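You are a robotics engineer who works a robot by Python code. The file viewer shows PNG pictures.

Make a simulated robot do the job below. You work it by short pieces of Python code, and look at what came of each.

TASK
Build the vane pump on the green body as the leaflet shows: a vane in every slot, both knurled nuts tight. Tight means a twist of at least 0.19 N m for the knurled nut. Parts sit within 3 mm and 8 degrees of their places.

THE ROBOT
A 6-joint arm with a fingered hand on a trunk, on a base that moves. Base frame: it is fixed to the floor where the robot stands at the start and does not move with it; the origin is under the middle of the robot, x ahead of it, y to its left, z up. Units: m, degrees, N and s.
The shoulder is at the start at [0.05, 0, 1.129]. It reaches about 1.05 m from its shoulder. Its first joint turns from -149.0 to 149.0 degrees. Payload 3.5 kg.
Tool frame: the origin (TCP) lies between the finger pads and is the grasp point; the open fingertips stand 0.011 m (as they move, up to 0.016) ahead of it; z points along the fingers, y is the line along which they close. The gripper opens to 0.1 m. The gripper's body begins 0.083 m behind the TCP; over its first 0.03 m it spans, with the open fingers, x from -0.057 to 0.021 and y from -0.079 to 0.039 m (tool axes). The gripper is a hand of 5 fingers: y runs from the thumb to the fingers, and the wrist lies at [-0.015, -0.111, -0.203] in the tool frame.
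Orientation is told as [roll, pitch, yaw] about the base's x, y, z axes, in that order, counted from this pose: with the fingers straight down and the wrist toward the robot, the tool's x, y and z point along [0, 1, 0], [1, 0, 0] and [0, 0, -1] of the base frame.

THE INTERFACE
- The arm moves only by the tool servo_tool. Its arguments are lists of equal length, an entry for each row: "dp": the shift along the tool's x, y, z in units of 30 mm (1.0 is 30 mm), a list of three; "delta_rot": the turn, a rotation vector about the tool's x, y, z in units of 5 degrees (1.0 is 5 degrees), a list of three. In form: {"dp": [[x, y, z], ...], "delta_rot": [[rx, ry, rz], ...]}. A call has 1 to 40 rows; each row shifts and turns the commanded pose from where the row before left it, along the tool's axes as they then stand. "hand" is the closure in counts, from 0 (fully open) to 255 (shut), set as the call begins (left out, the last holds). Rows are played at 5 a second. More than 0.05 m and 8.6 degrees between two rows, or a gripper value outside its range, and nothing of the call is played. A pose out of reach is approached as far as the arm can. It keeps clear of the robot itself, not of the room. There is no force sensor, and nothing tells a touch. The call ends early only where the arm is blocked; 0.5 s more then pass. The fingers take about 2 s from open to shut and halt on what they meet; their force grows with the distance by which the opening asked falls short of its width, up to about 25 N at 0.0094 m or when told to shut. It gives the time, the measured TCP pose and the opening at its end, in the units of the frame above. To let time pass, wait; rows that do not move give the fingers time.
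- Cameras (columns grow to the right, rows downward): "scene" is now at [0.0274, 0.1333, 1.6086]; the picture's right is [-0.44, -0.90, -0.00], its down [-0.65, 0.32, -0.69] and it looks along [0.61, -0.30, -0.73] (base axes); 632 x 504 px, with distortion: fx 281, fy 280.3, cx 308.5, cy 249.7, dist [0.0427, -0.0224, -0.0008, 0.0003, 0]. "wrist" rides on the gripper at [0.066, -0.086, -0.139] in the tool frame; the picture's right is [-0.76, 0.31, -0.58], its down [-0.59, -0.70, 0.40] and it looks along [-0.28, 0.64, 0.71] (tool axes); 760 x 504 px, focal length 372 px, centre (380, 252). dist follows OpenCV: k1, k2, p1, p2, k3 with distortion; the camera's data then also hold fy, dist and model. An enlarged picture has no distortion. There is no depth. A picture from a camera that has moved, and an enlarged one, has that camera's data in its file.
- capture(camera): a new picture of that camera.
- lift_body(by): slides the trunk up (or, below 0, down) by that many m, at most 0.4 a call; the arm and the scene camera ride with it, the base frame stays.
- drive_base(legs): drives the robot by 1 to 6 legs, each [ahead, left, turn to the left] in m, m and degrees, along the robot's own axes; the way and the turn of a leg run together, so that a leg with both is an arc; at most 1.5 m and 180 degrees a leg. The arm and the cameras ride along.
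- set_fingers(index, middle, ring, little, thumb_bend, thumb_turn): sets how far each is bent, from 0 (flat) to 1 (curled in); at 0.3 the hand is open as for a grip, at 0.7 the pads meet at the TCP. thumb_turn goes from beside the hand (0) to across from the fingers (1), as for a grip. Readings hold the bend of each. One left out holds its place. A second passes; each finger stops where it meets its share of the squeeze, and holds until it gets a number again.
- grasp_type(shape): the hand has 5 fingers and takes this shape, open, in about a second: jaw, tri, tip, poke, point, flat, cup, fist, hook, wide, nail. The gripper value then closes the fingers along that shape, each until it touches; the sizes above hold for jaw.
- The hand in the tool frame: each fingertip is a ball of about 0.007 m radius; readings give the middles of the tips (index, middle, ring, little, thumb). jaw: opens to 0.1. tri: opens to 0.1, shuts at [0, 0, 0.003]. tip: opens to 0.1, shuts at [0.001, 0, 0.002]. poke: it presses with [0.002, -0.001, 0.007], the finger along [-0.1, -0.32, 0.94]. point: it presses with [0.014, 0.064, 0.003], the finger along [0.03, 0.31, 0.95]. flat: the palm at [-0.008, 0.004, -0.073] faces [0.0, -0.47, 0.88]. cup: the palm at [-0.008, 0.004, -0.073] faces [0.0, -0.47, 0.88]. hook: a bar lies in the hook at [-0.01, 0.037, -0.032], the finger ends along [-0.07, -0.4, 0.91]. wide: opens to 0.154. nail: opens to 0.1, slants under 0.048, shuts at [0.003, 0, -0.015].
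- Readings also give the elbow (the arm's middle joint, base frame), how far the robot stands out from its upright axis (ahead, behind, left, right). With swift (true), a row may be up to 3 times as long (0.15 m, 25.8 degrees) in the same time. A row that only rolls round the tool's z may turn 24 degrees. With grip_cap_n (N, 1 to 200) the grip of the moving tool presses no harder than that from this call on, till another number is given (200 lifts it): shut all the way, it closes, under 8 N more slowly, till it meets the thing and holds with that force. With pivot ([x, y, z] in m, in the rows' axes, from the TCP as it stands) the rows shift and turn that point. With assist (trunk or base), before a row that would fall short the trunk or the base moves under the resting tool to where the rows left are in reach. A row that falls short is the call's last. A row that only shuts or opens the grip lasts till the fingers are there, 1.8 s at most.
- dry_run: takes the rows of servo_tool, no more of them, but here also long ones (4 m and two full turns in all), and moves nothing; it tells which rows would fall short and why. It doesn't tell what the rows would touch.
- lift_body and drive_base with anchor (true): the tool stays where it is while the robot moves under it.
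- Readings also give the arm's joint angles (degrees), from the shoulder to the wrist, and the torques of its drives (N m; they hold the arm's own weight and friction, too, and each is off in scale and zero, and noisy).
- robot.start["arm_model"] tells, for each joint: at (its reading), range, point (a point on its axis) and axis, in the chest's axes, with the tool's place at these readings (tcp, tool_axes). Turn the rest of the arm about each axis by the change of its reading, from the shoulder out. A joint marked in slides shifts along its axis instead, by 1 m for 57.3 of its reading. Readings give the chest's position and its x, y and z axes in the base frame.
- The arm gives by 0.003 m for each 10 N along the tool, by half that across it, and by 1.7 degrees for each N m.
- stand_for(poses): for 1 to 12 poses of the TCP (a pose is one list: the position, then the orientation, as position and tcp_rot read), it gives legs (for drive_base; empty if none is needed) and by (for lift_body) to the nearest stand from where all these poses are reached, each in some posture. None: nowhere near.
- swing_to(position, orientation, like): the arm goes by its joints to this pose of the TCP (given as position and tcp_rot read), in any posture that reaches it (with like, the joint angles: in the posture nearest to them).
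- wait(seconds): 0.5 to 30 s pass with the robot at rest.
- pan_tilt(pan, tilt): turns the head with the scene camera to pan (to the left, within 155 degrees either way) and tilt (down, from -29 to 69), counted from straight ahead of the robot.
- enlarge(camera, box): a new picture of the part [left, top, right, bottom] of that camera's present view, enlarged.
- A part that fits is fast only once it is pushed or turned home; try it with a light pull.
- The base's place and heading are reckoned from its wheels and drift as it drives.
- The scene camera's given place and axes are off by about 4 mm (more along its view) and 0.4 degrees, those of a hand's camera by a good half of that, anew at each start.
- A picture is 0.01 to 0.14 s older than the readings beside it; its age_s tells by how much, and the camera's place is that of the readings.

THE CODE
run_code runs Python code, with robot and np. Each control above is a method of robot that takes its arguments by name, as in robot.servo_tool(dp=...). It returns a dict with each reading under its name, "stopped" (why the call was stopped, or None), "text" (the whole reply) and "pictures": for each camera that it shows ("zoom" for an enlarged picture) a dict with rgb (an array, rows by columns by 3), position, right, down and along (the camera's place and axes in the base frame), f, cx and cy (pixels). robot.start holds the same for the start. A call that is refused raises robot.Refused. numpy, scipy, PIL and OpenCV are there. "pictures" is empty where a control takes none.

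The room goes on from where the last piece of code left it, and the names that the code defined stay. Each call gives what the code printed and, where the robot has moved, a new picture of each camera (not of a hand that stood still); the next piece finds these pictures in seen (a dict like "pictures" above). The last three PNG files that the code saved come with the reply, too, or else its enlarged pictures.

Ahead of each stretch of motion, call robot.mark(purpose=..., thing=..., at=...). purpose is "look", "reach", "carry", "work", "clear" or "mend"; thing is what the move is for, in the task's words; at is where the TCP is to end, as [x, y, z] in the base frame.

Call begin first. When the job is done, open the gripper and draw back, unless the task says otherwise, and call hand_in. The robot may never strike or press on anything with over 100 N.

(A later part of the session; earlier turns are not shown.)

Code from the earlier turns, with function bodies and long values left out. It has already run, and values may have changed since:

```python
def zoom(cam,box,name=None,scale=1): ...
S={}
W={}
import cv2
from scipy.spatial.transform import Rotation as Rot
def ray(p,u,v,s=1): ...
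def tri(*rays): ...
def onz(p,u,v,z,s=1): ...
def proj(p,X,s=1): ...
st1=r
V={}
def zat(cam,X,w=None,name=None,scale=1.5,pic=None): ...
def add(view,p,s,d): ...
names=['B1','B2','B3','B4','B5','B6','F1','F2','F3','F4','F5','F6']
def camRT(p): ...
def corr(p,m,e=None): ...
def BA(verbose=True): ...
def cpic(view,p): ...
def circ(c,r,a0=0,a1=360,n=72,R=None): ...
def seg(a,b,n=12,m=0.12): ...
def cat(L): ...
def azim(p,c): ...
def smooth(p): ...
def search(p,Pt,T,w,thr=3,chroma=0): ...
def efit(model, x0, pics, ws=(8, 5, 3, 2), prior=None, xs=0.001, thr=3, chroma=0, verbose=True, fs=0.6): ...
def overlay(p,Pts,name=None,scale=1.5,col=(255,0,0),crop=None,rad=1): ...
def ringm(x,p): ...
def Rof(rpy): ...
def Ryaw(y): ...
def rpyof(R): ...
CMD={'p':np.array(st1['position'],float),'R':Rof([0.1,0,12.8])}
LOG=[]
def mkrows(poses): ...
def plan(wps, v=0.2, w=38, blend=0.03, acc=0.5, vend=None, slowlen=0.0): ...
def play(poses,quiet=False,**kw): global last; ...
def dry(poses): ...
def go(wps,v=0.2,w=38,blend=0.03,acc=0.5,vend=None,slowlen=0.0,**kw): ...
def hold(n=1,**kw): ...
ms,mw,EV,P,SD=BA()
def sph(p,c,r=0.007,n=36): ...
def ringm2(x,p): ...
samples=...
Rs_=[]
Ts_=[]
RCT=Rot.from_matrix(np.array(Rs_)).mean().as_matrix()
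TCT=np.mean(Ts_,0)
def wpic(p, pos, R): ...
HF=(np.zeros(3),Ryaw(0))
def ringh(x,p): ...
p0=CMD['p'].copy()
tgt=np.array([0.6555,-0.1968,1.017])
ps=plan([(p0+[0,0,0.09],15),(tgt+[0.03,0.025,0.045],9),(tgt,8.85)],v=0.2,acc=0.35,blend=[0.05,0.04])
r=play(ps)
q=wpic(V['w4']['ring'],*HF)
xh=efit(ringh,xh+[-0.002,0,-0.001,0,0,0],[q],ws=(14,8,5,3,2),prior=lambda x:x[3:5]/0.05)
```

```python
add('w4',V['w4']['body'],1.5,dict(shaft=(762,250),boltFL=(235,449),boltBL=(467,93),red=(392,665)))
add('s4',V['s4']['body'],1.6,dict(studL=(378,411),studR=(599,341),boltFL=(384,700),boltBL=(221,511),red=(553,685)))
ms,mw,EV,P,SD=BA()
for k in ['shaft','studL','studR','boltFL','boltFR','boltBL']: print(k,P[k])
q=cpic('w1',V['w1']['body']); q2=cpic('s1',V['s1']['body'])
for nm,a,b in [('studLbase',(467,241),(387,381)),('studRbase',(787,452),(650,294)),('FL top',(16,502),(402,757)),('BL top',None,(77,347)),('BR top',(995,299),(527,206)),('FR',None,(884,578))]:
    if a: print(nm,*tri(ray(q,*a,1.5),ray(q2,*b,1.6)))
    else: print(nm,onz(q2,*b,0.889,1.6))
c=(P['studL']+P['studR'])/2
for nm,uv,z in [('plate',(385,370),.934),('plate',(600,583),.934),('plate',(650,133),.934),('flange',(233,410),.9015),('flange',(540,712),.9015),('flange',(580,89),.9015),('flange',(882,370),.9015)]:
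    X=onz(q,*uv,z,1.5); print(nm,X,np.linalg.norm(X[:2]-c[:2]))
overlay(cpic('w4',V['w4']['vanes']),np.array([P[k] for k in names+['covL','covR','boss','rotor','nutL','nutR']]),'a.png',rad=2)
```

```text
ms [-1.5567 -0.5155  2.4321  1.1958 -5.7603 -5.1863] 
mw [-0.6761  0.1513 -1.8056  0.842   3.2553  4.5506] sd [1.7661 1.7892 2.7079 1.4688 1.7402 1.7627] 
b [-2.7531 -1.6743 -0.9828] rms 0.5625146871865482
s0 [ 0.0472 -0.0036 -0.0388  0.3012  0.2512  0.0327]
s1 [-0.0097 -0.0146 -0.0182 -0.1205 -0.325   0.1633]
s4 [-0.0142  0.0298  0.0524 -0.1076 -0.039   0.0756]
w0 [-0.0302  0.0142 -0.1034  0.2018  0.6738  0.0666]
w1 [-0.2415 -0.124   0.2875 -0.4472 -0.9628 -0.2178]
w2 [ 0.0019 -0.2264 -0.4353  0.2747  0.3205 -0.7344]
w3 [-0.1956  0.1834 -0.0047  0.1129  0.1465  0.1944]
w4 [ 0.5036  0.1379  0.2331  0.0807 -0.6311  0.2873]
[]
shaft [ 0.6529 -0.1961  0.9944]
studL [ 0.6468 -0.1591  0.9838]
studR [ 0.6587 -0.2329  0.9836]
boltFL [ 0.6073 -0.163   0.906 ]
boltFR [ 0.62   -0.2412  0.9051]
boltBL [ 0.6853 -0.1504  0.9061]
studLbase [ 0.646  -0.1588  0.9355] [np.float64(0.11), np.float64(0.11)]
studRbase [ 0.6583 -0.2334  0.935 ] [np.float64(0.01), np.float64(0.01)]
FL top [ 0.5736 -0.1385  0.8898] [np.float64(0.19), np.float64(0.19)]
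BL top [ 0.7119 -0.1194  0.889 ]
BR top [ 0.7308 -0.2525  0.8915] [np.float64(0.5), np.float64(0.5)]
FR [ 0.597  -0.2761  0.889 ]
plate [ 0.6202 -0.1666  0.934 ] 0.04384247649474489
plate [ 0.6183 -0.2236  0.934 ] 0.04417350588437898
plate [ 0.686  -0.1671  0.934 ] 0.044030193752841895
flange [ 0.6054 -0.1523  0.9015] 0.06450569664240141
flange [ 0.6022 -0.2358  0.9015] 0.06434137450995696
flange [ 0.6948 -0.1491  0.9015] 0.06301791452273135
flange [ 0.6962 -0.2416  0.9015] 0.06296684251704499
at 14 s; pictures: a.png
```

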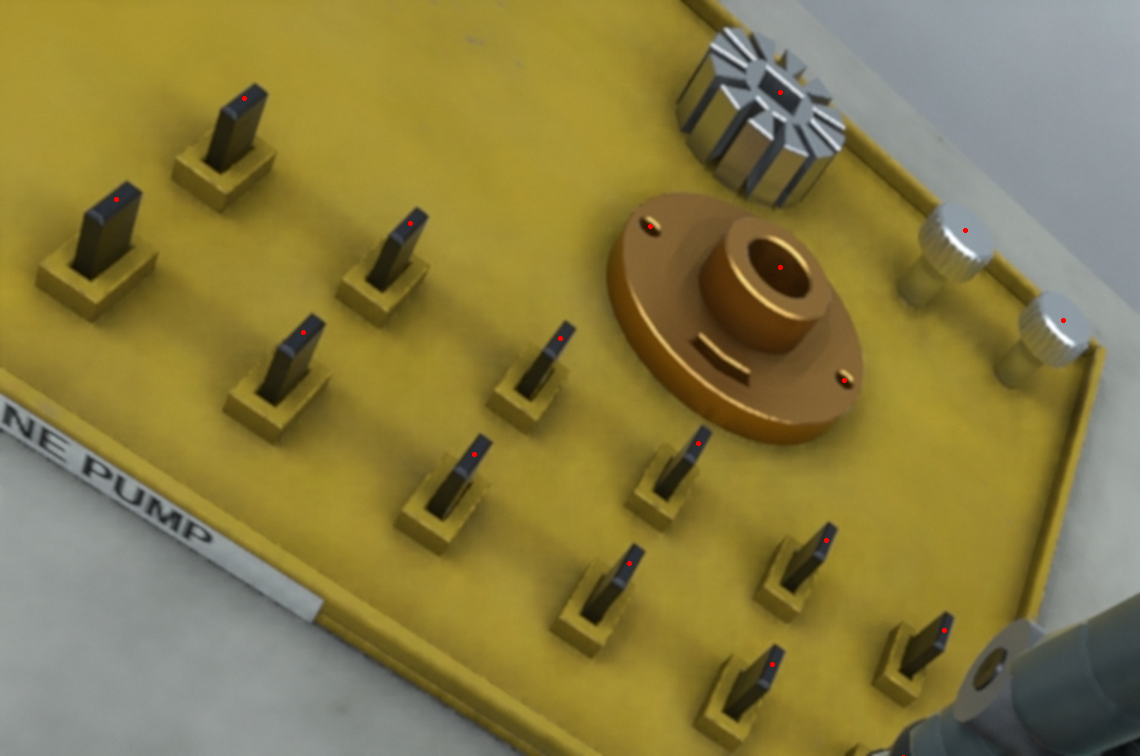

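```python
def Rz(a): return Rot.from_rotvec([0,0,a]).as_matrix()
def occl(cam,Pt,cyls):
    # cyls: (cx,cy,r,z0,z1) vertical; True where hidden
    hid=np.zeros(len(Pt),bool); D=cam-Pt
    for cx,cy,r_,z0,z1 in cyls:
        t0=np.clip((z0-Pt[:,2])/D[:,2],0,1); t1=np.clip((z1-Pt[:,2])/D[:,2],0,1)
        o=Pt[:,:2]-[cx,cy]; tt=np.clip(-(o*D[:,:2]).sum(1)/(D[:,:2]**2).sum(1),t0,t1)
        hid|=(np.linalg.norm(o+tt[:,None]*D[:,:2],axis=1)<r_)&(t1>t0+1e-4)
    return hid
def sil(cam,c,r_,z0,z1,n=14):
    d=cam[:2]-np.array(c[:2]);L=np.linalg.norm(d);a=np.arctan2(d[1],d[0]);b=np.arccos(r_/L)
    return cat([seg([c[0]+r_*np.cos(a+s*b),c[1]+r_*np.sin(a+s*b),z0],[c[0]+r_*np.cos(a+s*b),c[1]+r_*np.sin(a+s*b),z1],n,0.05) for s in(1,-1)])
BD=dict(rp=.044,rf=.0637,zf=-.032,zfb=-.0405,hb=.0698,zb=-.0445,ys=.0374,rs=.0025,rsh=.006,hby=.0698)
BK=list(BD)
def body_edges(cam,d,az,level=0):
    # cam in body frame; az fixed azimuth (deg)
    L=[circ([0,0,d['zf']],d['rf'],az+105,az+255,60),circ([0,0,d['zfb']],d['rf'],az-65,az+65,50)]
    if level==0: L+=[circ([0,0,0],d['rp'],az+100,az+260,50)]
    hx,hy=d['hb'],d['hby']; C=[(-hx,-hy),(hx,-hy),(hx,hy),(-hx,hy)]
    for i,na in enumerate((-90,0,90,180)):
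        L.append(seg([*C[i],d['zb']],[*C[(i+1)%4],d['zb']],24,0.04))
    z0=0.004 if level==0 else 0.028
    L+=[sil(cam,[0,s*d['ys']],d['rs'],z0,0.037) for s in(1,-1)]+[sil(cam,[0,0],d['rsh'],0.028,0.056)]
    return cat(L)
def body_vis(cam,d,az,level=0,extra=[]):
    Pt,T=body_edges(cam,d,az,level)
    cy=[(0,0,.0485,-.032,-.002),(0,0,.0655,-.0445,-.030),(0,0,.0085,0,.062),(0,d['ys'],.0045,0,.052),(0,-d['ys'],.0045,0,.052),(-.053,0,.014,-.032,-.012)]
    if level>0: cy.append((0,0,.046,0,.026))
    vis=np.ones(len(Pt),bool)
    for c in cy+extra:
        inside=(np.hypot(Pt[:,0]-c[0],Pt[:,1]-c[1])<c[2])&(Pt[:,2]>=c[3]-1e-3)&(Pt[:,2]<=c[4]+0.003)
        vis&=~(occl(cam,Pt,[c])&(~inside if c not in extra else True))
    # base plate top edges only where they are silhouettes
    k=110+(50 if level==0 else 0)
    for i,nv in enumerate(((0,-1),(1,0),(0,1),(-1,0))):
        if cam[:2]@np.array(nv)>0.06: vis[k+24*i:k+24*i+24]=False
    return vis
HANDPOLY=np.array([(470,165),(375,215),(385,275),(420,290),(385,345),(375,385),(295,430),(290,504),(760,504),(760,290)],np.float32)
def handmask(p,Pt,poly=None):
    X=Pt-np.array(p['position']);z=X@p['along'];u=380+371.9*(X@p['right'])/z;v=252+371.9*(X@p['down'])/z
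    return np.array([cv2.pointPolygonTest(HANDPOLY if poly is None else poly,(float(a),float(b)),False)<0 for a,b in zip(u,v)])
def movecam(p,e,about):
    R,T=camRT(p); Q=Rot.from_rotvec(e[3:]).as_matrix(); R=Q@R; T=Q@(T-about)+about+e[:3]
    q=dict(p); q.update(position=T,right=R[:,0],down=R[:,1],along=R[:,2]); return q
def tobody(p,B):
    R,T=camRT(p); Q=Rz(-B[3]); R=Q@R; q=dict(p); q.update(position=Q@(T-B[:3]),right=R[:,0],down=R[:,1],along=R[:,2]); return q
d_=P['studL']-P['studR']; c=(P['studL']+P['studR'])/2
B=np.array([c[0],c[1],0.9345,np.arctan2(d_[1],d_[0])-np.pi/2]); print(B,np.degrees(B[3]))
bdrv=np.array([-2.753e-3,-1.674e-3,-0.983e-3])
def old(p): 
    return movecam(p,np.array([bdrv[0]*-1,bdrv[1]*-1,0,0,0,-bdrv[2]]),np.zeros(3))
ringocc=[(-0.002,0,.047,.060,.092)]
views=[('w1',cpic('w1',V['w1']['body']),[]),('s1',cpic('s1',V['s1']['body']),[]),('w0',old(cpic('w0',W['body'])),[]),('s0',old(cpic('s0',S['body'])),[]),('w4',cpic('w4',V['w4']['body']),ringocc),('s4',cpic('s4',V['s4']['body']),ringocc)]
VW=[]
for i,(nm,p,ex) in enumerate(views):
    q=tobody(p,B); cam=q['position']; az=azim(q,np.zeros(3)); vis=body_vis(cam,BD,az,0,ex)
    if nm[0]=='w': vis&=handmask(q,body_edges(cam,BD,az)[0])
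    VW.append((i,q,az,vis))
def bm(x,vw):
    i,q,az,vis=vw; d=dict(zip(BK,x[:len(BK)])); q=movecam(q,x[len(BK)+6*i:len(BK)+6*i+6],np.zeros(3))
    Pt,T=body_edges(q['position'],d,az); return q,Pt[vis],T[vis]
def pr(x):
    E=x[len(BK):].reshape(-1,6); return np.concatenate([(E/np.array([.001]*3+[.002]*3)).ravel()])
xb=efit(bm,np.concatenate([list(BD.values()),np.zeros(6*len(VW))]),VW,ws=(7,4,3,2),prior=pr,verbose=False)
print(dict(zip(BK,(xb[:len(BK)]*1000).round(2)))); print(xb[len(BK):].reshape(-1,6)*1000)
for i,f in ((0,'a.png'),(4,'b.png'),(5,'c.png')):
    q,Pt,T=bm(xb,VW[i]); overlay(q,Pt,f)
```

```text
[ 0.6528 -0.196   0.9345  0.1599] 9.159350039563316
{'rp': np.float64(43.95), 'rf': np.float64(63.93), 'zf': np.float64(-34.9), 'zfb': np.float64(-34.74), 'hb': np.float64(69.7), 'zb': np.float64(-43.92), 'ys': np.float64(37.5), 'rs': np.float64(2.87), 'rsh': np.float64(6.72), 'hby': np.float64(69.94)}
[[ 0.5727  0.0757 -0.7037 -0.92   -1.6181  1.8987]
 [ 0.2063  0.2277  0.1788 -0.3111 -0.1646  1.8199]
 [ 0.0944  0.0562  0.6147 -2.7518 -1.0648  0.7987]
 [ 0.6133 -0.3806  0.195  -1.9086  0.4933  0.1638]
 [ 0.3345 -0.0406 -0.113  -0.5     0.0978 -0.2075]
 [ 0.3687  0.2499  0.2722  0.338   0.0522  0.3285]]
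at 14 s; pictures: a.png, b.png, c.png
```

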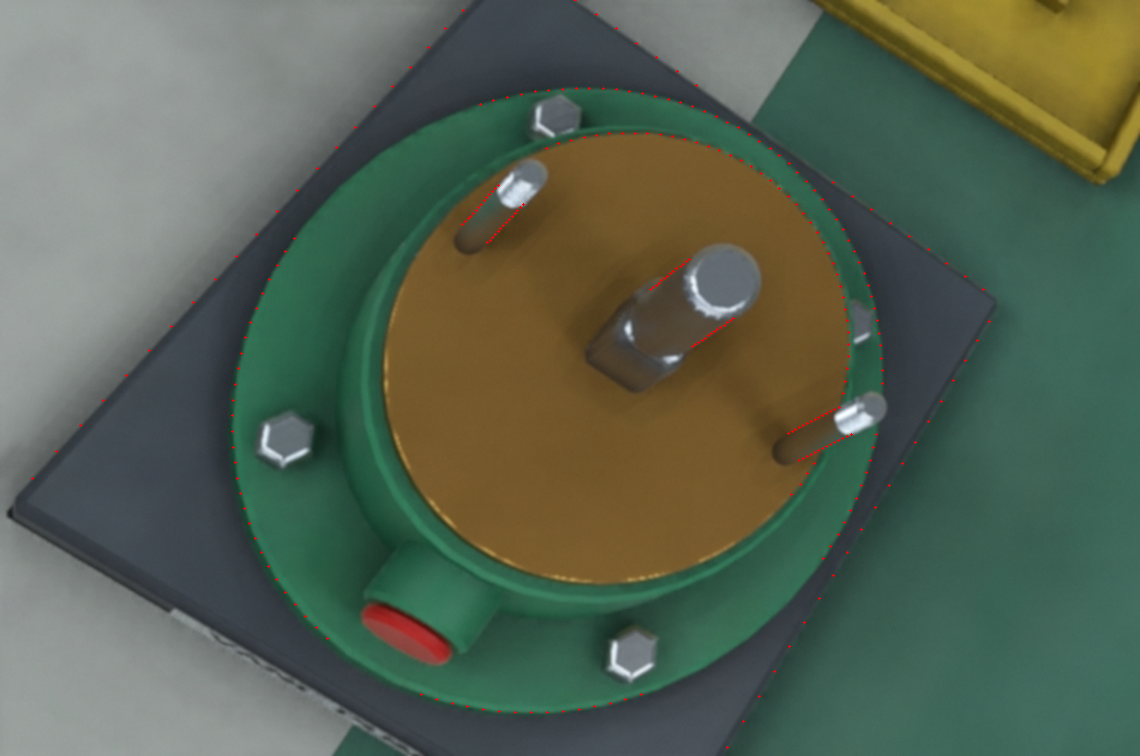

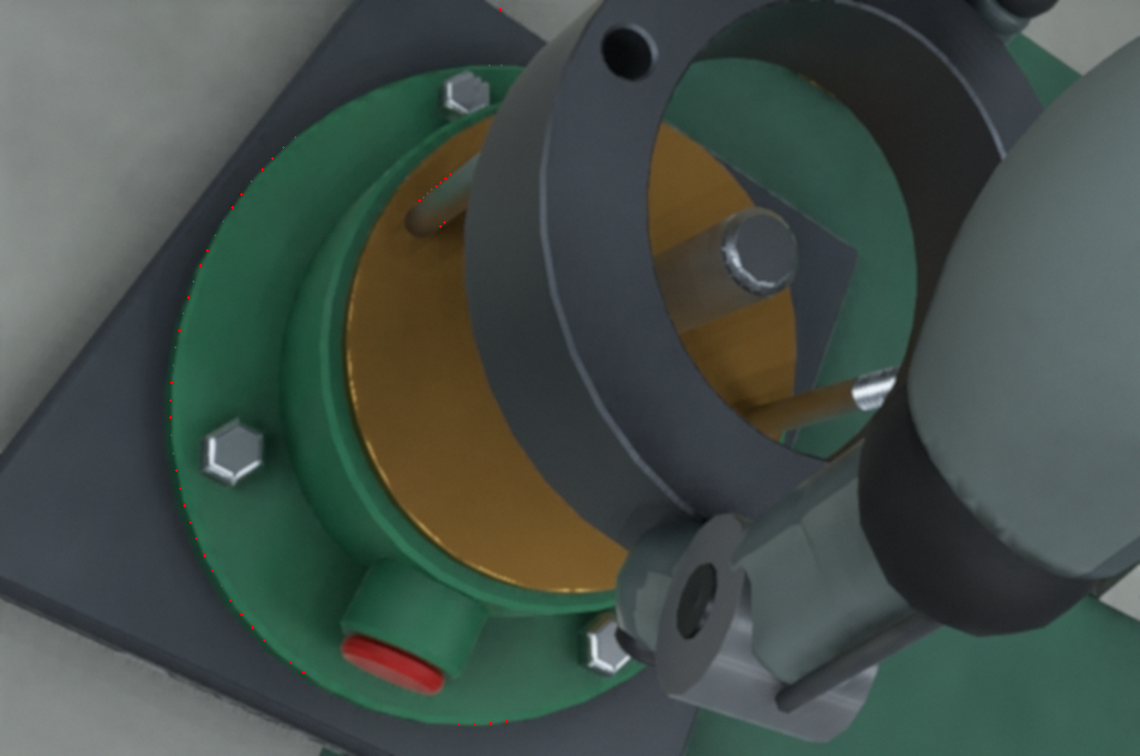

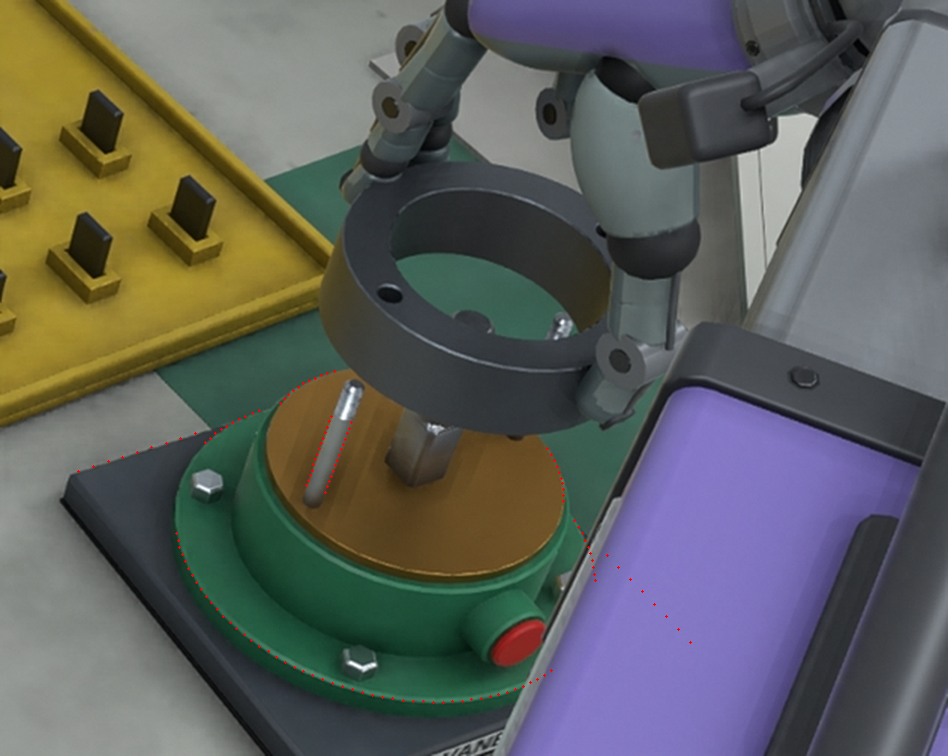

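```python
BD=dict(rp=.04395,rf=.0639,zf=-.035,zfb=-.0428,hb=.0698,zb=-.0439,ys=.0375,rs=.00287,rsh=.0067,zsh=.0595,rt=.0063,rpn=.0436); BK=list(BD)
def body_parts(cam,d,az):
    hx=d['hb']; C=[(-hx,-hx),(hx,-hx),(hx,hx),(-hx,hx)]
    L={'flfar':circ([0,0,d['zf']],d['rf'],az+80,az+280,70),'flnear':circ([0,0,d['zfb']],d['rf'],az-70,az+70,56),
       'plate':circ([0,0,0],d['rp'],az+100,az+260,50)}
    for i in range(4): L['b%d'%i]=seg([*C[i],d['zb']],[*C[(i+1)%4],d['zb']],30,0.04)
    L['stL']=sil(cam,[0,d['ys']],d['rs'],0.004,0.037,20);L['stR']=sil(cam,[0,-d['ys']],d['rs'],0.004,0.037,20)
    L['sh']=sil(cam,[0,0],d['rsh'],0.028,0.056,20); L['sht']=circ([0,0,d['zsh']],d['rt'],az+110,az+250,16)
    return L
def body_edges(cam,d,az): return cat(list(body_parts(cam,d,az).values()))
def hidden(cam,Pt,c):
    h=occl(cam,Pt,[c[:5]])
    if len(c)>5:
        D=cam-Pt; ok=np.ones(len(Pt),bool)
        for z in c[3:5]:
            tt=np.clip((z-Pt[:,2])/D[:,2],0,1); ok&=np.linalg.norm(Pt[:,:2]+tt[:,None]*D[:,:2]-c[:2],axis=1)<c[5]
        h&=~ok
    return h
def body_vis(cam,d,az,extra=[],skip=()):
    out=[]
    cy={'house':(0,0,.0485,-.035,-.002),'fl':(0,0,.0655,-.0445,-.034),'sh':(0,0,.009,0,.062),'stL':(0,d['ys'],.0045,0,.052),'stR':(0,-d['ys'],.0045,0,.052),'port':(-.053,0,.015,-.035,-.010)}
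    own={'flfar':['fl'],'flnear':['fl'],'plate':['house'],'stL':['stL'],'stR':['stR'],'sh':['sh'],'sht':['sh']}
    for k,(Pt,T) in body_parts(cam,d,az).items():
        vis=np.ones(len(Pt),bool)
        for nm,c in cy.items():
            if nm not in own.get(k,[]): vis&=~hidden(cam,Pt,c)
        for c in extra: vis&=~hidden(cam,Pt,c)
        if k[0]=='b' and cam[:2]@np.array(((0,-1),(1,0),(0,1),(-1,0))[int(k[1])])>0.075: vis[:]=False
        if k in skip: vis[:]=False
        out.append(vis)
    return np.concatenate(out)
ringocc=[(-0.002,0,.0455,.062,.088,.0285)]
views[4]=('w4',cpic('w4',V['w4']['body']),ringocc); views[5]=('s4',cpic('s4',V['s4']['body']),ringocc+[(-.06,-.06,.045,-.04,.1)])
def mkview(i,nm,p,ex,skip=(),poly=None):
    q=tobody(p,B); cam=q['position']; az=azim(q,np.zeros(3)); vis=body_vis(cam,BD,az,ex,skip)
    if nm[0]=='w': vis&=handmask(q,body_edges(cam,BD,az)[0],poly)
    return (i,q,az,vis)
VW=[mkview(i,*v) for i,v in enumerate(views)]
xb=efit(bm,np.concatenate([list(BD.values()),np.zeros(6*len(VW))]),VW,ws=(4,3,2),prior=pr,verbose=False)
print({k:round(float(v)*1000,2) for k,v in zip(BK,xb)}); EB=xb[len(BK):].reshape(-1,6); print(EB*1000)
for i,f in ((4,'a.png'),):
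    q,Pt,T=bm(xb,VW[i]); overlay(q,Pt,f)
BD=dict(zip(BK,xb[:len(BK)]))
qw=movecam(tobody(cpic('w4',V['w4']['ring']),B),EB[4],np.zeros(3)); qs=movecam(VW[5][1],EB[5],np.zeros(3))
def ringb(x,p):
    c=x[:3];Rr=Rot.from_euler('xyz',x[3:6]).as_matrix();az=azim(p,np.zeros(3))
    if p is qw: L=[circ(c,.0437,az-170,az+25,70,Rr),circ(c+Rr@[0,0,-.0246],.0437,az-60,az+15,30,Rr),circ(c+Rr@[0,.0375,0],.0034,n=24,R=Rr)]
    else: L=[circ(c,.0437,az-195,az-140,25,Rr),circ(c,.0437,az-110,az+30,50,Rr),circ(c+Rr@[0,0,-.0246],.0437,az-75,az+35,45,Rr),circ(c+Rr@[0,.0375,0],.0034,n=16,R=Rr)]
    return (p,*cat(L))
x0=[-0.001,0,0.087,0.0067,-0.0046,-0.016]
print('wrist only');xa=efit(ringb,x0,[qw],ws=(10,5,3,2),prior=lambda x:x[3:5]/0.05)
print('both');xa=efit(ringb,xa,[qw,qs],ws=(5,3,2),prior=lambda x:x[3:5]/0.05)
overlay(qw,ringb(xa,qw)[1],'b.png');overlay(qs,ringb(xa,qs)[1],'c.png')
Rr=Rot.from_euler('xyz',xa[3:6]).as_matrix()
for s_ in(1,-1): print('hole bottom',(xa[:3]+Rr@[0,s_*.0375,-.0246])*1000)
```

```text
{'rp': 43.95, 'rf': 63.92, 'zf': -34.82, 'zfb': -41.71, 'hb': 69.96, 'zb': -44.26, 'ys': 37.56, 'rs': 2.88, 'rsh': 6.73, 'zsh': 59.96, 'rt': 6.67, 'rpn': 8655898.86}
[[ 0.3624  0.1369 -0.325  -1.8389 -3.4613  2.409 ]
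 [ 0.334   0.0658  0.0008 -0.1726 -0.0538  0.3562]
 [-0.2935 -0.1236  1.0261 -2.6798 -1.1881  4.0984]
 [ 0.6518 -0.4123  0.1707 -1.0174  1.5452 -2.0902]
 [ 0.2394  0.1012  0.1025 -1.9394 -0.8518  0.5193]
 [ 0.3715  0.2619  0.3168 -0.1519 -0.201   0.177 ]]
wrist only
n [115] med 0.42 x [-0.003   0.0018  0.089   0.01    0.0224  0.0007] sd*1e3 [0.2633 0.0982 0.5373 4.417  4.7058 2.9232]
both
n [117, 129] med 0.36 x [-0.0025  0.0015  0.0871  0.0116 -0.0149 -0.0169] sd*1e3 [0.0859 0.0447 0.1379 2.7246 2.6449 2.413 ]
hole bottom [-1.4838 39.246  62.8999]
hole bottom [ -2.7363 -35.7386  62.0337]
at 14 s; pictures: a.png, b.png, c.png
```

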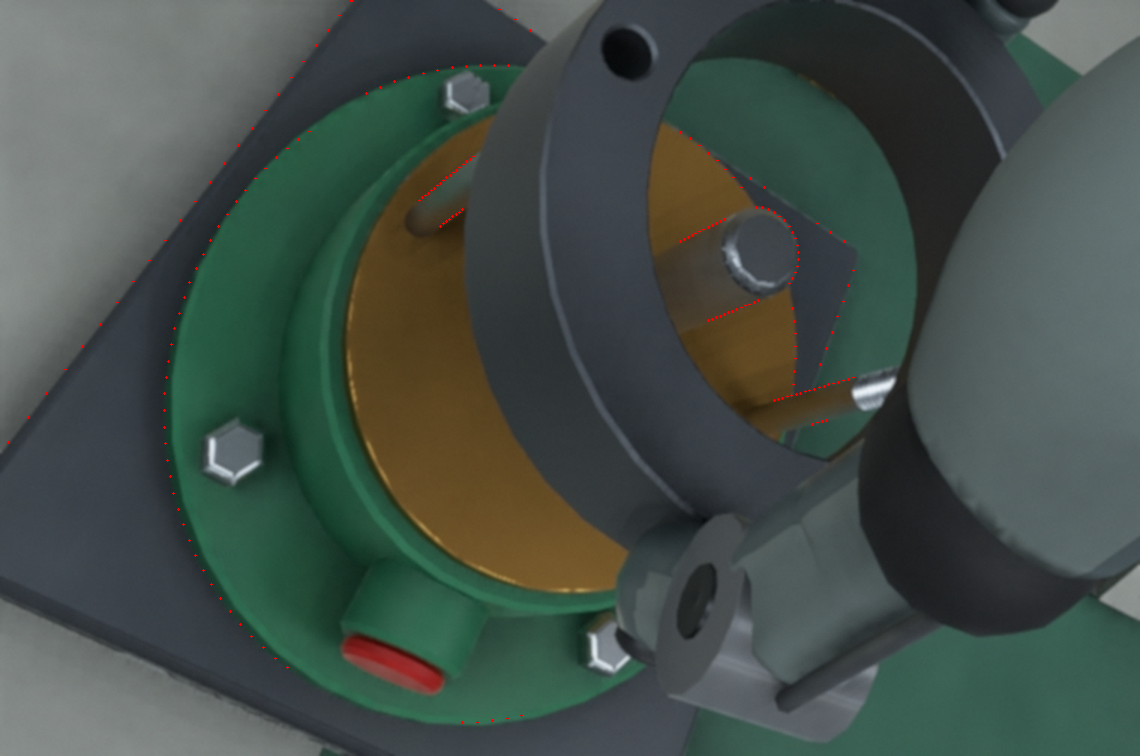

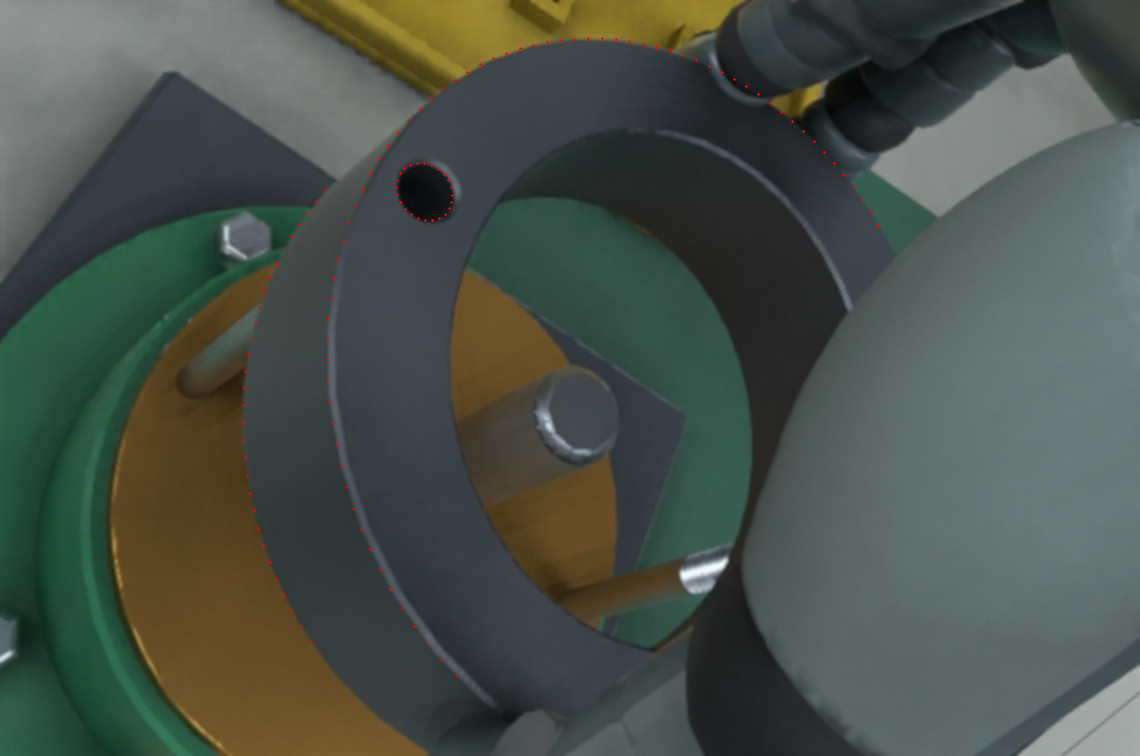

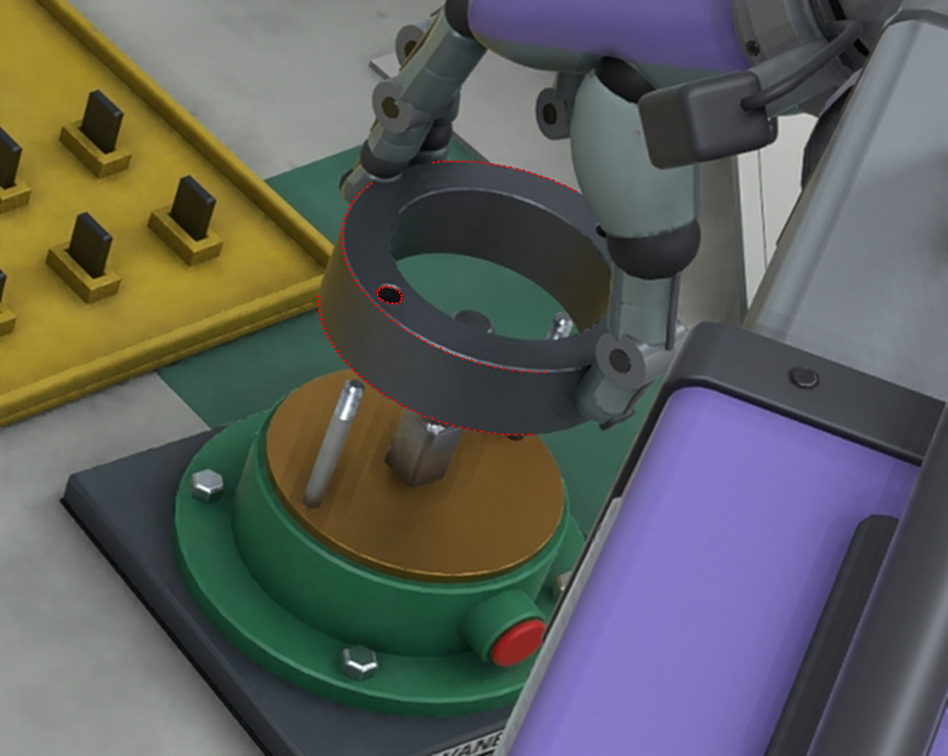

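```python
BD.pop('rpn'); BD['zfb']=-.0395; BK=list(BD)
VW=[mkview(i,*v) for i,v in enumerate(views)]
xb=efit(bm,np.concatenate([list(BD.values()),np.zeros(6*len(VW))]),VW,ws=(5,4,3,2),prior=pr,verbose=False)
print({k:round(float(v)*1000,2) for k,v in zip(BK,xb)}); EB=xb[len(BK):].reshape(-1,6); print(EB*1000)
BD=dict(zip(BK,xb[:len(BK)]))
def resid(model,x,p,w=3):
    q,Pt,T=model(x,p); e,nn,ok=search(q,Pt,T,w); return np.where(ok,((np.atleast_2d(proj(q,Pt))-e)*nn).sum(1),np.nan)
for vw in VW:
    rs=resid(bm,xb,vw); parts=body_parts(vw[1]['position'],BD,vw[2]); lab=np.concatenate([[k]*len(v[0]) for k,v in parts.items()])[vw[3]]
    print(vw[0],{k:(round(float(np.nanmedian(rs[lab==k])),2),round(float(np.nanstd(rs[lab==k])),2)) for k in parts if np.isfinite(rs[lab==k]).sum()>2})
q,Pt,T=bm(xb,VW[4]); overlay(q,Pt,'a.png')
qw=movecam(tobody(cpic('w4',V['w4']['ring']),B),EB[4],np.zeros(3)); qs=movecam(VW[5][1],EB[5],np.zeros(3))
def ringb(x,p):
    c=x[:3];Rr=Rot.from_euler('xyz',x[3:6]).as_matrix();az=azim(p,np.zeros(3));R_,H_=x[6:8]
    if p is qw: L=[circ(c,R_,az-170,az+25,70,Rr),circ(c+Rr@[0,0,-H_],R_,az-60,az+15,30,Rr),circ(c+Rr@[0,.03756,0],x[8],n=24,R=Rr),circ(c,x[9],az-70,az+60,40,Rr),circ(c+Rr@[0,0,-H_],x[9],az+150,az+235,30,Rr)]
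    else: L=[circ(c,R_,az-195,az-150,25,Rr),circ(c,R_,az-110,az+30,50,Rr),circ(c+Rr@[0,0,-H_],R_,az-75,az+35,45,Rr),circ(c+Rr@[0,.03756,0],x[8],n=16,R=Rr),circ(c,x[9],az-70,az+50,30,Rr),circ(c+Rr@[0,0,-H_],x[9],az+140,az+220,30,Rr)]
    return (p,*cat(L))
def ell(c,a,b,a0,a1,n_,R):
    t_=np.radians(np.linspace(a0,a1,n_)); Pp=np.stack([a*np.cos(t_),b*np.sin(t_),0*t_],1); T=np.stack([-a*np.sin(t_),b*np.cos(t_),0*t_],1); T/=np.linalg.norm(T,axis=1)[:,None]
    return Pp@R.T+c,T@R.T
def ringb(x,p):
    c=x[:3];Rr=Rot.from_euler('xyz',x[3:6]).as_matrix();az=azim(p,np.zeros(3));R_,H_=x[6:8];cb=c+Rr@[0,0,-H_]
    if p is qw: L=[circ(c,R_,az-170,az+25,70,Rr),circ(cb,R_,az-60,az+15,30,Rr),circ(c+Rr@[0,.03756,0],x[8],n=24,R=Rr),ell(c,*x[9:11],az-70,az+60,40,Rr),ell(cb,*x[9:11],az+150,az+235,30,Rr)]
    else: L=[circ(c,R_,az-195,az-150,25,Rr),circ(c,R_,az-110,az+30,50,Rr),circ(cb,R_,az-75,az+35,45,Rr),circ(c+Rr@[0,.03756,0],x[8],n=16,R=Rr),ell(c,*x[9:11],az-70,az+50,30,Rr),ell(cb,*x[9:11],az+140,az+220,30,Rr)]
    return (p,*cat(L))
xa=efit(ringb,[-0.0025,0.0015,0.087,0.0067,-0.0046,-0.016,.0439,.024,.0034,.031,.0298],[qw,qs],ws=(6,4,3,2),prior=lambda x:x[3:5]/0.05)
overlay(qw,ringb(xa,qw)[1],'b.png');overlay(qs,ringb(xa,qs)[1],'c.png')
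Rr=Rot.from_euler('xyz',xa[3:6]).as_matrix()
for s_ in(1,-1): print('hole bottom',(xa[:3]+Rr@[0,s_*.03756,-xa[7]])*1000)
```

```text
{'rp': 43.94, 'rf': 63.92, 'zf': -34.86, 'zfb': -34.76, 'hb': 69.85, 'zb': -44.09, 'ys': 37.52, 'rs': 2.87, 'rsh': 6.72, 'zsh': 59.91, 'rt': 6.68}
[[ 0.5286  0.0683 -0.7468 -2.3298 -3.5714  2.1477]
 [ 0.2643  0.1565  0.0745 -0.3565 -0.3398  1.1218]
 [ 0.097   0.0501  0.616  -2.6456 -1.3254  4.3274]
 [ 0.5627 -0.3408  0.2343 -1.1515  1.1608 -0.8587]
 [ 0.3105  0.0282 -0.0112 -2.5621 -1.2368  0.7492]
 [ 0.3272  0.3165  0.3685  0.1012 -0.2643  0.3982]]
0 {'flfar': (-0.12, 0.32), 'flnear': (0.04, 0.3), 'plate': (0.06, 0.3), 'b0': (-1.15, 0.99), 'b1': (0.24, 0.3), 'b2': (-0.07, 0.12), 'stL': (0.08, 0.71), 'stR': (0.06, 1.0), 'sh': (-0.27, 0.83), 'sht': (0.01, 0.23)}
1 {'flfar': (0.08, 0.35), 'flnear': (-0.01, 0.2), 'plate': (0.06, 0.28), 'b0': (0.03, 0.31), 'b1': (-0.19, 0.18), 'stL': (0.04, 0.7), 'stR': (-0.03, 0.29), 'sh': (0.0, 0.37), 'sht': (-0.02, 0.63)}
2 {'flfar': (-0.08, 0.44), 'flnear': (0.03, 0.23), 'plate': (-0.0, 0.46), 'b1': (-0.06, 0.38), 'b2': (0.15, 0.56), 'stL': (-0.06, 0.61), 'stR': (-0.05, 0.5), 'sh': (0.02, 0.28), 'sht': (-0.08, 0.33)}
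3 {'flfar': (0.16, 0.56), 'flnear': (-0.05, 0.2), 'plate': (0.04, 0.2), 'b0': (-0.26, 0.61), 'b1': (-0.19, 0.19), 'stL': (-0.03, 0.07), 'stR': (-0.05, 0.32), 'sh': (0.0, 0.28), 'sht': (-0.05, 0.64)}
4 {'flfar': (0.1, 0.28), 'flnear': (0.03, 0.27), 'plate': (-0.33, 0.27), 'b0': (0.65, 0.38), 'b1': (0.81, 0.41), 'b2': (-0.01, 0.14), 'stL': (0.09, 0.28), 'stR': (0.01, 0.24), 'sh': (-0.12, 0.26), 'sht': (0.08, 0.51)}
5 {'flfar': (0.15, 0.36), 'flnear': (-0.02, 0.2), 'plate': (0.03, 0.27), 'b1': (-0.06, 0.24), 'stL': (0.01, 0.46), 'sht': (-0.12, 0.57)}
n [183, 191] med 0.25 x [-0.0024  0.0013  0.087   0.0072 -0.0094 -0.0159  0.0438  0.0249  0.0034  0.0315  0.0297] sd*1e3 [0.0703 0.0701 0.1154 2.0777 2.4629 2.0887 0.0637 0.1109 0.0472 0.0989 0.0792]
hole bottom [-1.5563 39.0558 62.4359]
hole bottom [ -2.7465 -36.0529  61.8985]
at 14 s; pictures: a.png, b.png, c.png
```

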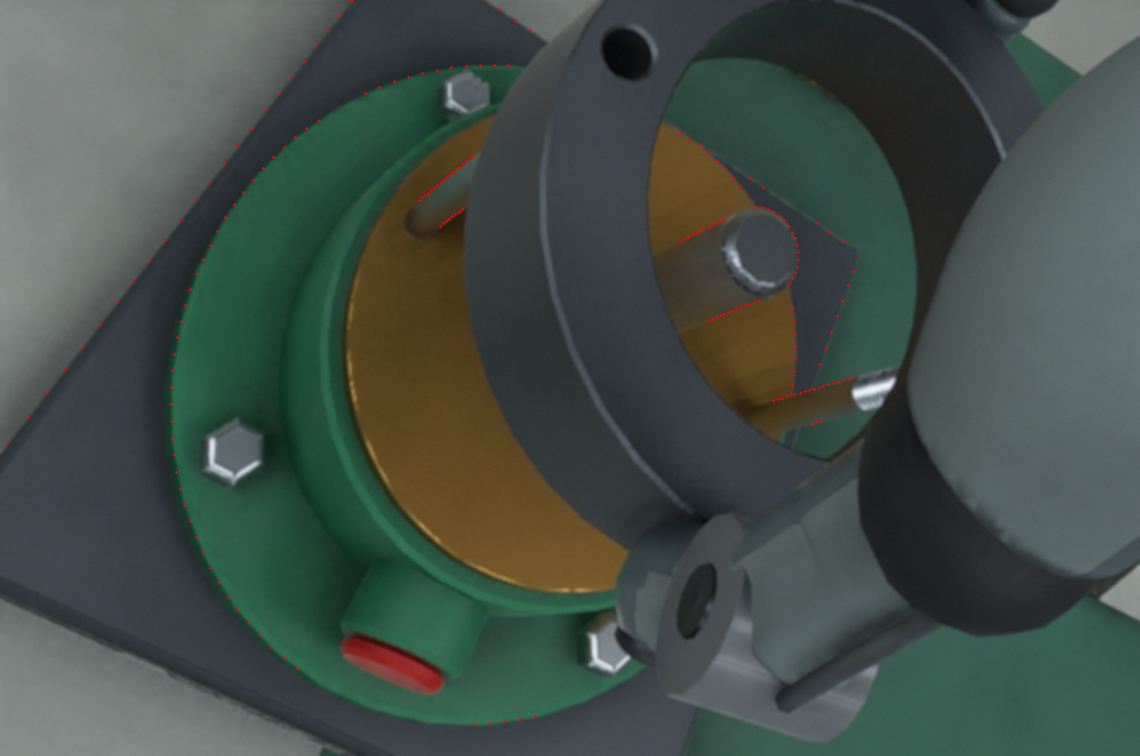

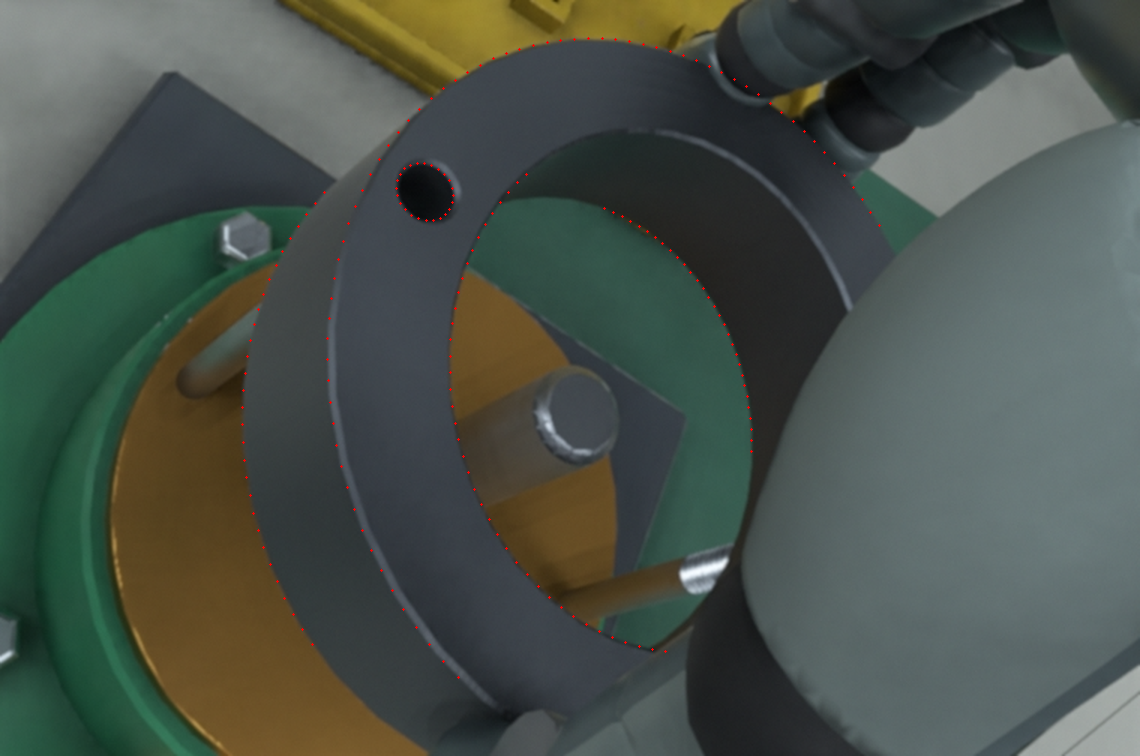

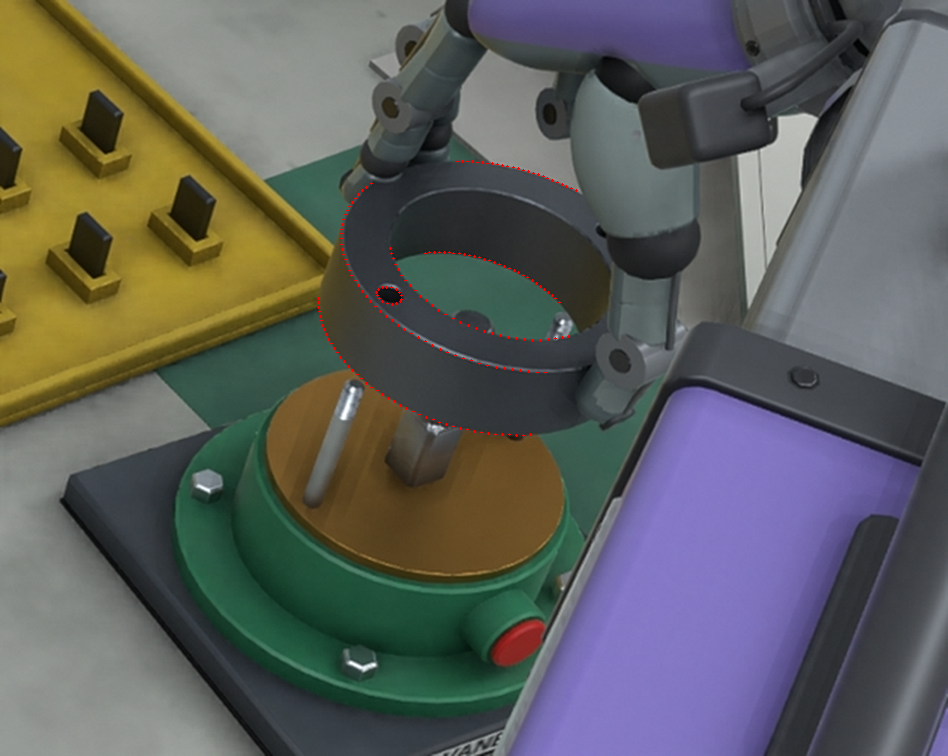

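```python
def b2w(X): return np.asarray(X)@Rz(B[3]).T+B[:3]
def w2b(X): return (np.asarray(X)-B[:3])@Rz(B[3])
def corrected(c,Rr,cdes,Rdes=np.eye(3)):
    Q=Rz(B[3])@Rdes@Rr.T@Rz(B[3]).T
    return b2w(cdes)+Q@(CMD['p']-b2w(c)), Q@CMD['R']
RG=xa[6:].copy()
cb=xa[:3]+Rr@[0,0,-xa[7]]
pn,Rn=corrected(cb,Rr,[0,0,0.0525]); print(pn-CMD['p'],rpyof(Rn))
r=go([(pn,Rn)],v=0.04,acc=0.15); print(r['fingertips'])
```

```text
[ 0.0026 -0.0009 -0.0097] [-0.4043  0.5426  9.7578]
t=15.2 rows=3 pos=[0.6593, -0.1969, 1.008] rot=[-0.3, 0.6, 9.5] err_mm=[1.2 0.8 0.7] err_deg=[ 0.09  0.07 -0.26] w=0.0797 stop=None
   q=[57.9, 98.6, 0.0, 4.9, 29.5, -77.2, -55.9] tq=[-0.19, 26.36, 0.66, 3.66, 1.23, 1.03, 0.02] chestz=1.1301
[[0.0081, 0.0441, 0.0034], [-0.0099, 0.0422, 0.0044], [-0.0233, -0.0193, -0.055], [-0.0325, -0.0165, -0.0636], [-0.0006, -0.0512, 0.0028]]
at 15 s; pictures: scene, wrist
```

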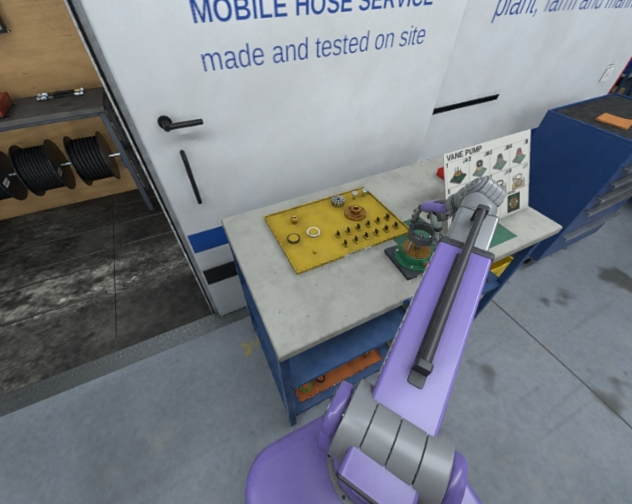

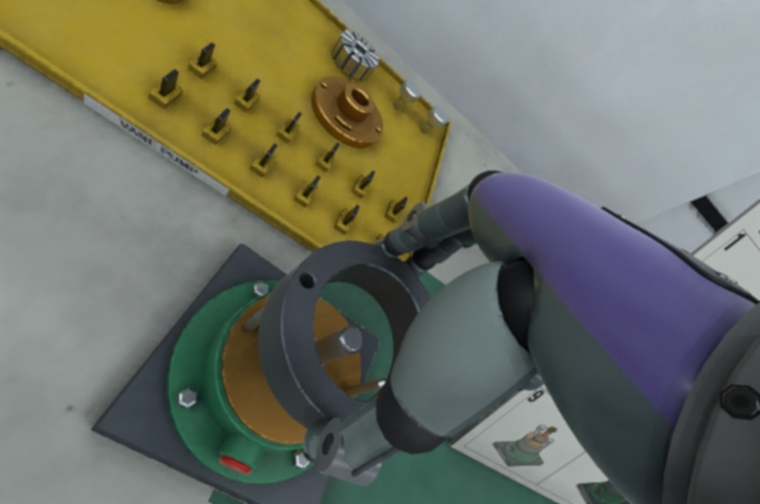

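```python
samples.append((last,seen['wrist']))
def locate(cam,pics,ex,skip=(),poly=None,verbose=True):
    # returns function giving a picture of this camera in the body frame
    m=ms if cam=='scene' else mw
    VW=[mkview(0,cam,corr(p,m),ex,skip,poly) for p in pics]
    def mm(x,vw):
        q=movecam(vw[1],x,np.zeros(3)); Pt,T=body_edges(q['position'],BD,vw[2]); return q,Pt[vw[3]],T[vw[3]]
    e=efit(mm,np.zeros(6),VW,ws=(9,5,3,2),prior=lambda x:x/np.array([.001]*3+[.002]*3),verbose=verbose)
    f=lambda p: movecam(tobody(corr(p,m),B),e,np.zeros(3))
    f.pts=lambda i=0: mm(e,VW[i])[1]; f.e=e
    return f
zw=zoom('wrist',[230,230,460,430]); zwb=zoom('wrist',[150,255,420,495]); zs=zoom('scene',[385,210,460,280])
ringocc=[(0,0,.0455,.052,.078,.0285)]
fw=locate('wrist',[zwb],ringocc); fs=locate('scene',[zs],ringocc+[(-.06,-.06,.045,-.04,.1)])
qw=fw(zw); qs=fs(zs)
xa=efit(lambda x,p:ringb(np.r_[x,RG],p),[0,0,0.0774,0,0,0],[qw,qs],ws=(6,4,3,2),prior=lambda x:x[3:5]/0.05)
Rr=Rot.from_euler('xyz',xa[3:6]).as_matrix()
for s_ in(1,-1): print('hole bottom',(xa[:3]+Rr@[0,s_*.03756,-RG[1]]-[0,s_*.03756,0])*1000)
overlay(fw(zwb),[ringb(np.r_[xa,RG],qw)[1],fw.pts()],'a.png');overlay(qs,[ringb(np.r_[xa,RG],qs)[1],fs.pts()],'b.png')
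```

```text
n [198] med 0.23 x [-0.0001  0.0007  0.0004 -0.0018  0.0011  0.003 ] sd*1e3 [0.0842 0.0561 0.2372 1.3906 1.6211 1.5926]
n [143] med 0.16 x [ 0.0005  0.0003  0.0003  0.0001 -0.      0.0003] sd*1e3 [0.4505 0.506  0.6608 1.7434 1.3219 1.9425]
n [183, 192] med 0.29 x [ 0.0015 -0.0002  0.078   0.0032  0.0007 -0.0045] sd*1e3 [0.0554 0.0388 0.0913 1.644  1.452  2.1253]
hole bottom [ 1.6626 -0.0848 53.2174]
hole bottom [ 1.3264 -0.0837 52.9801]
at 15 s; pictures: a.png, b.png
```

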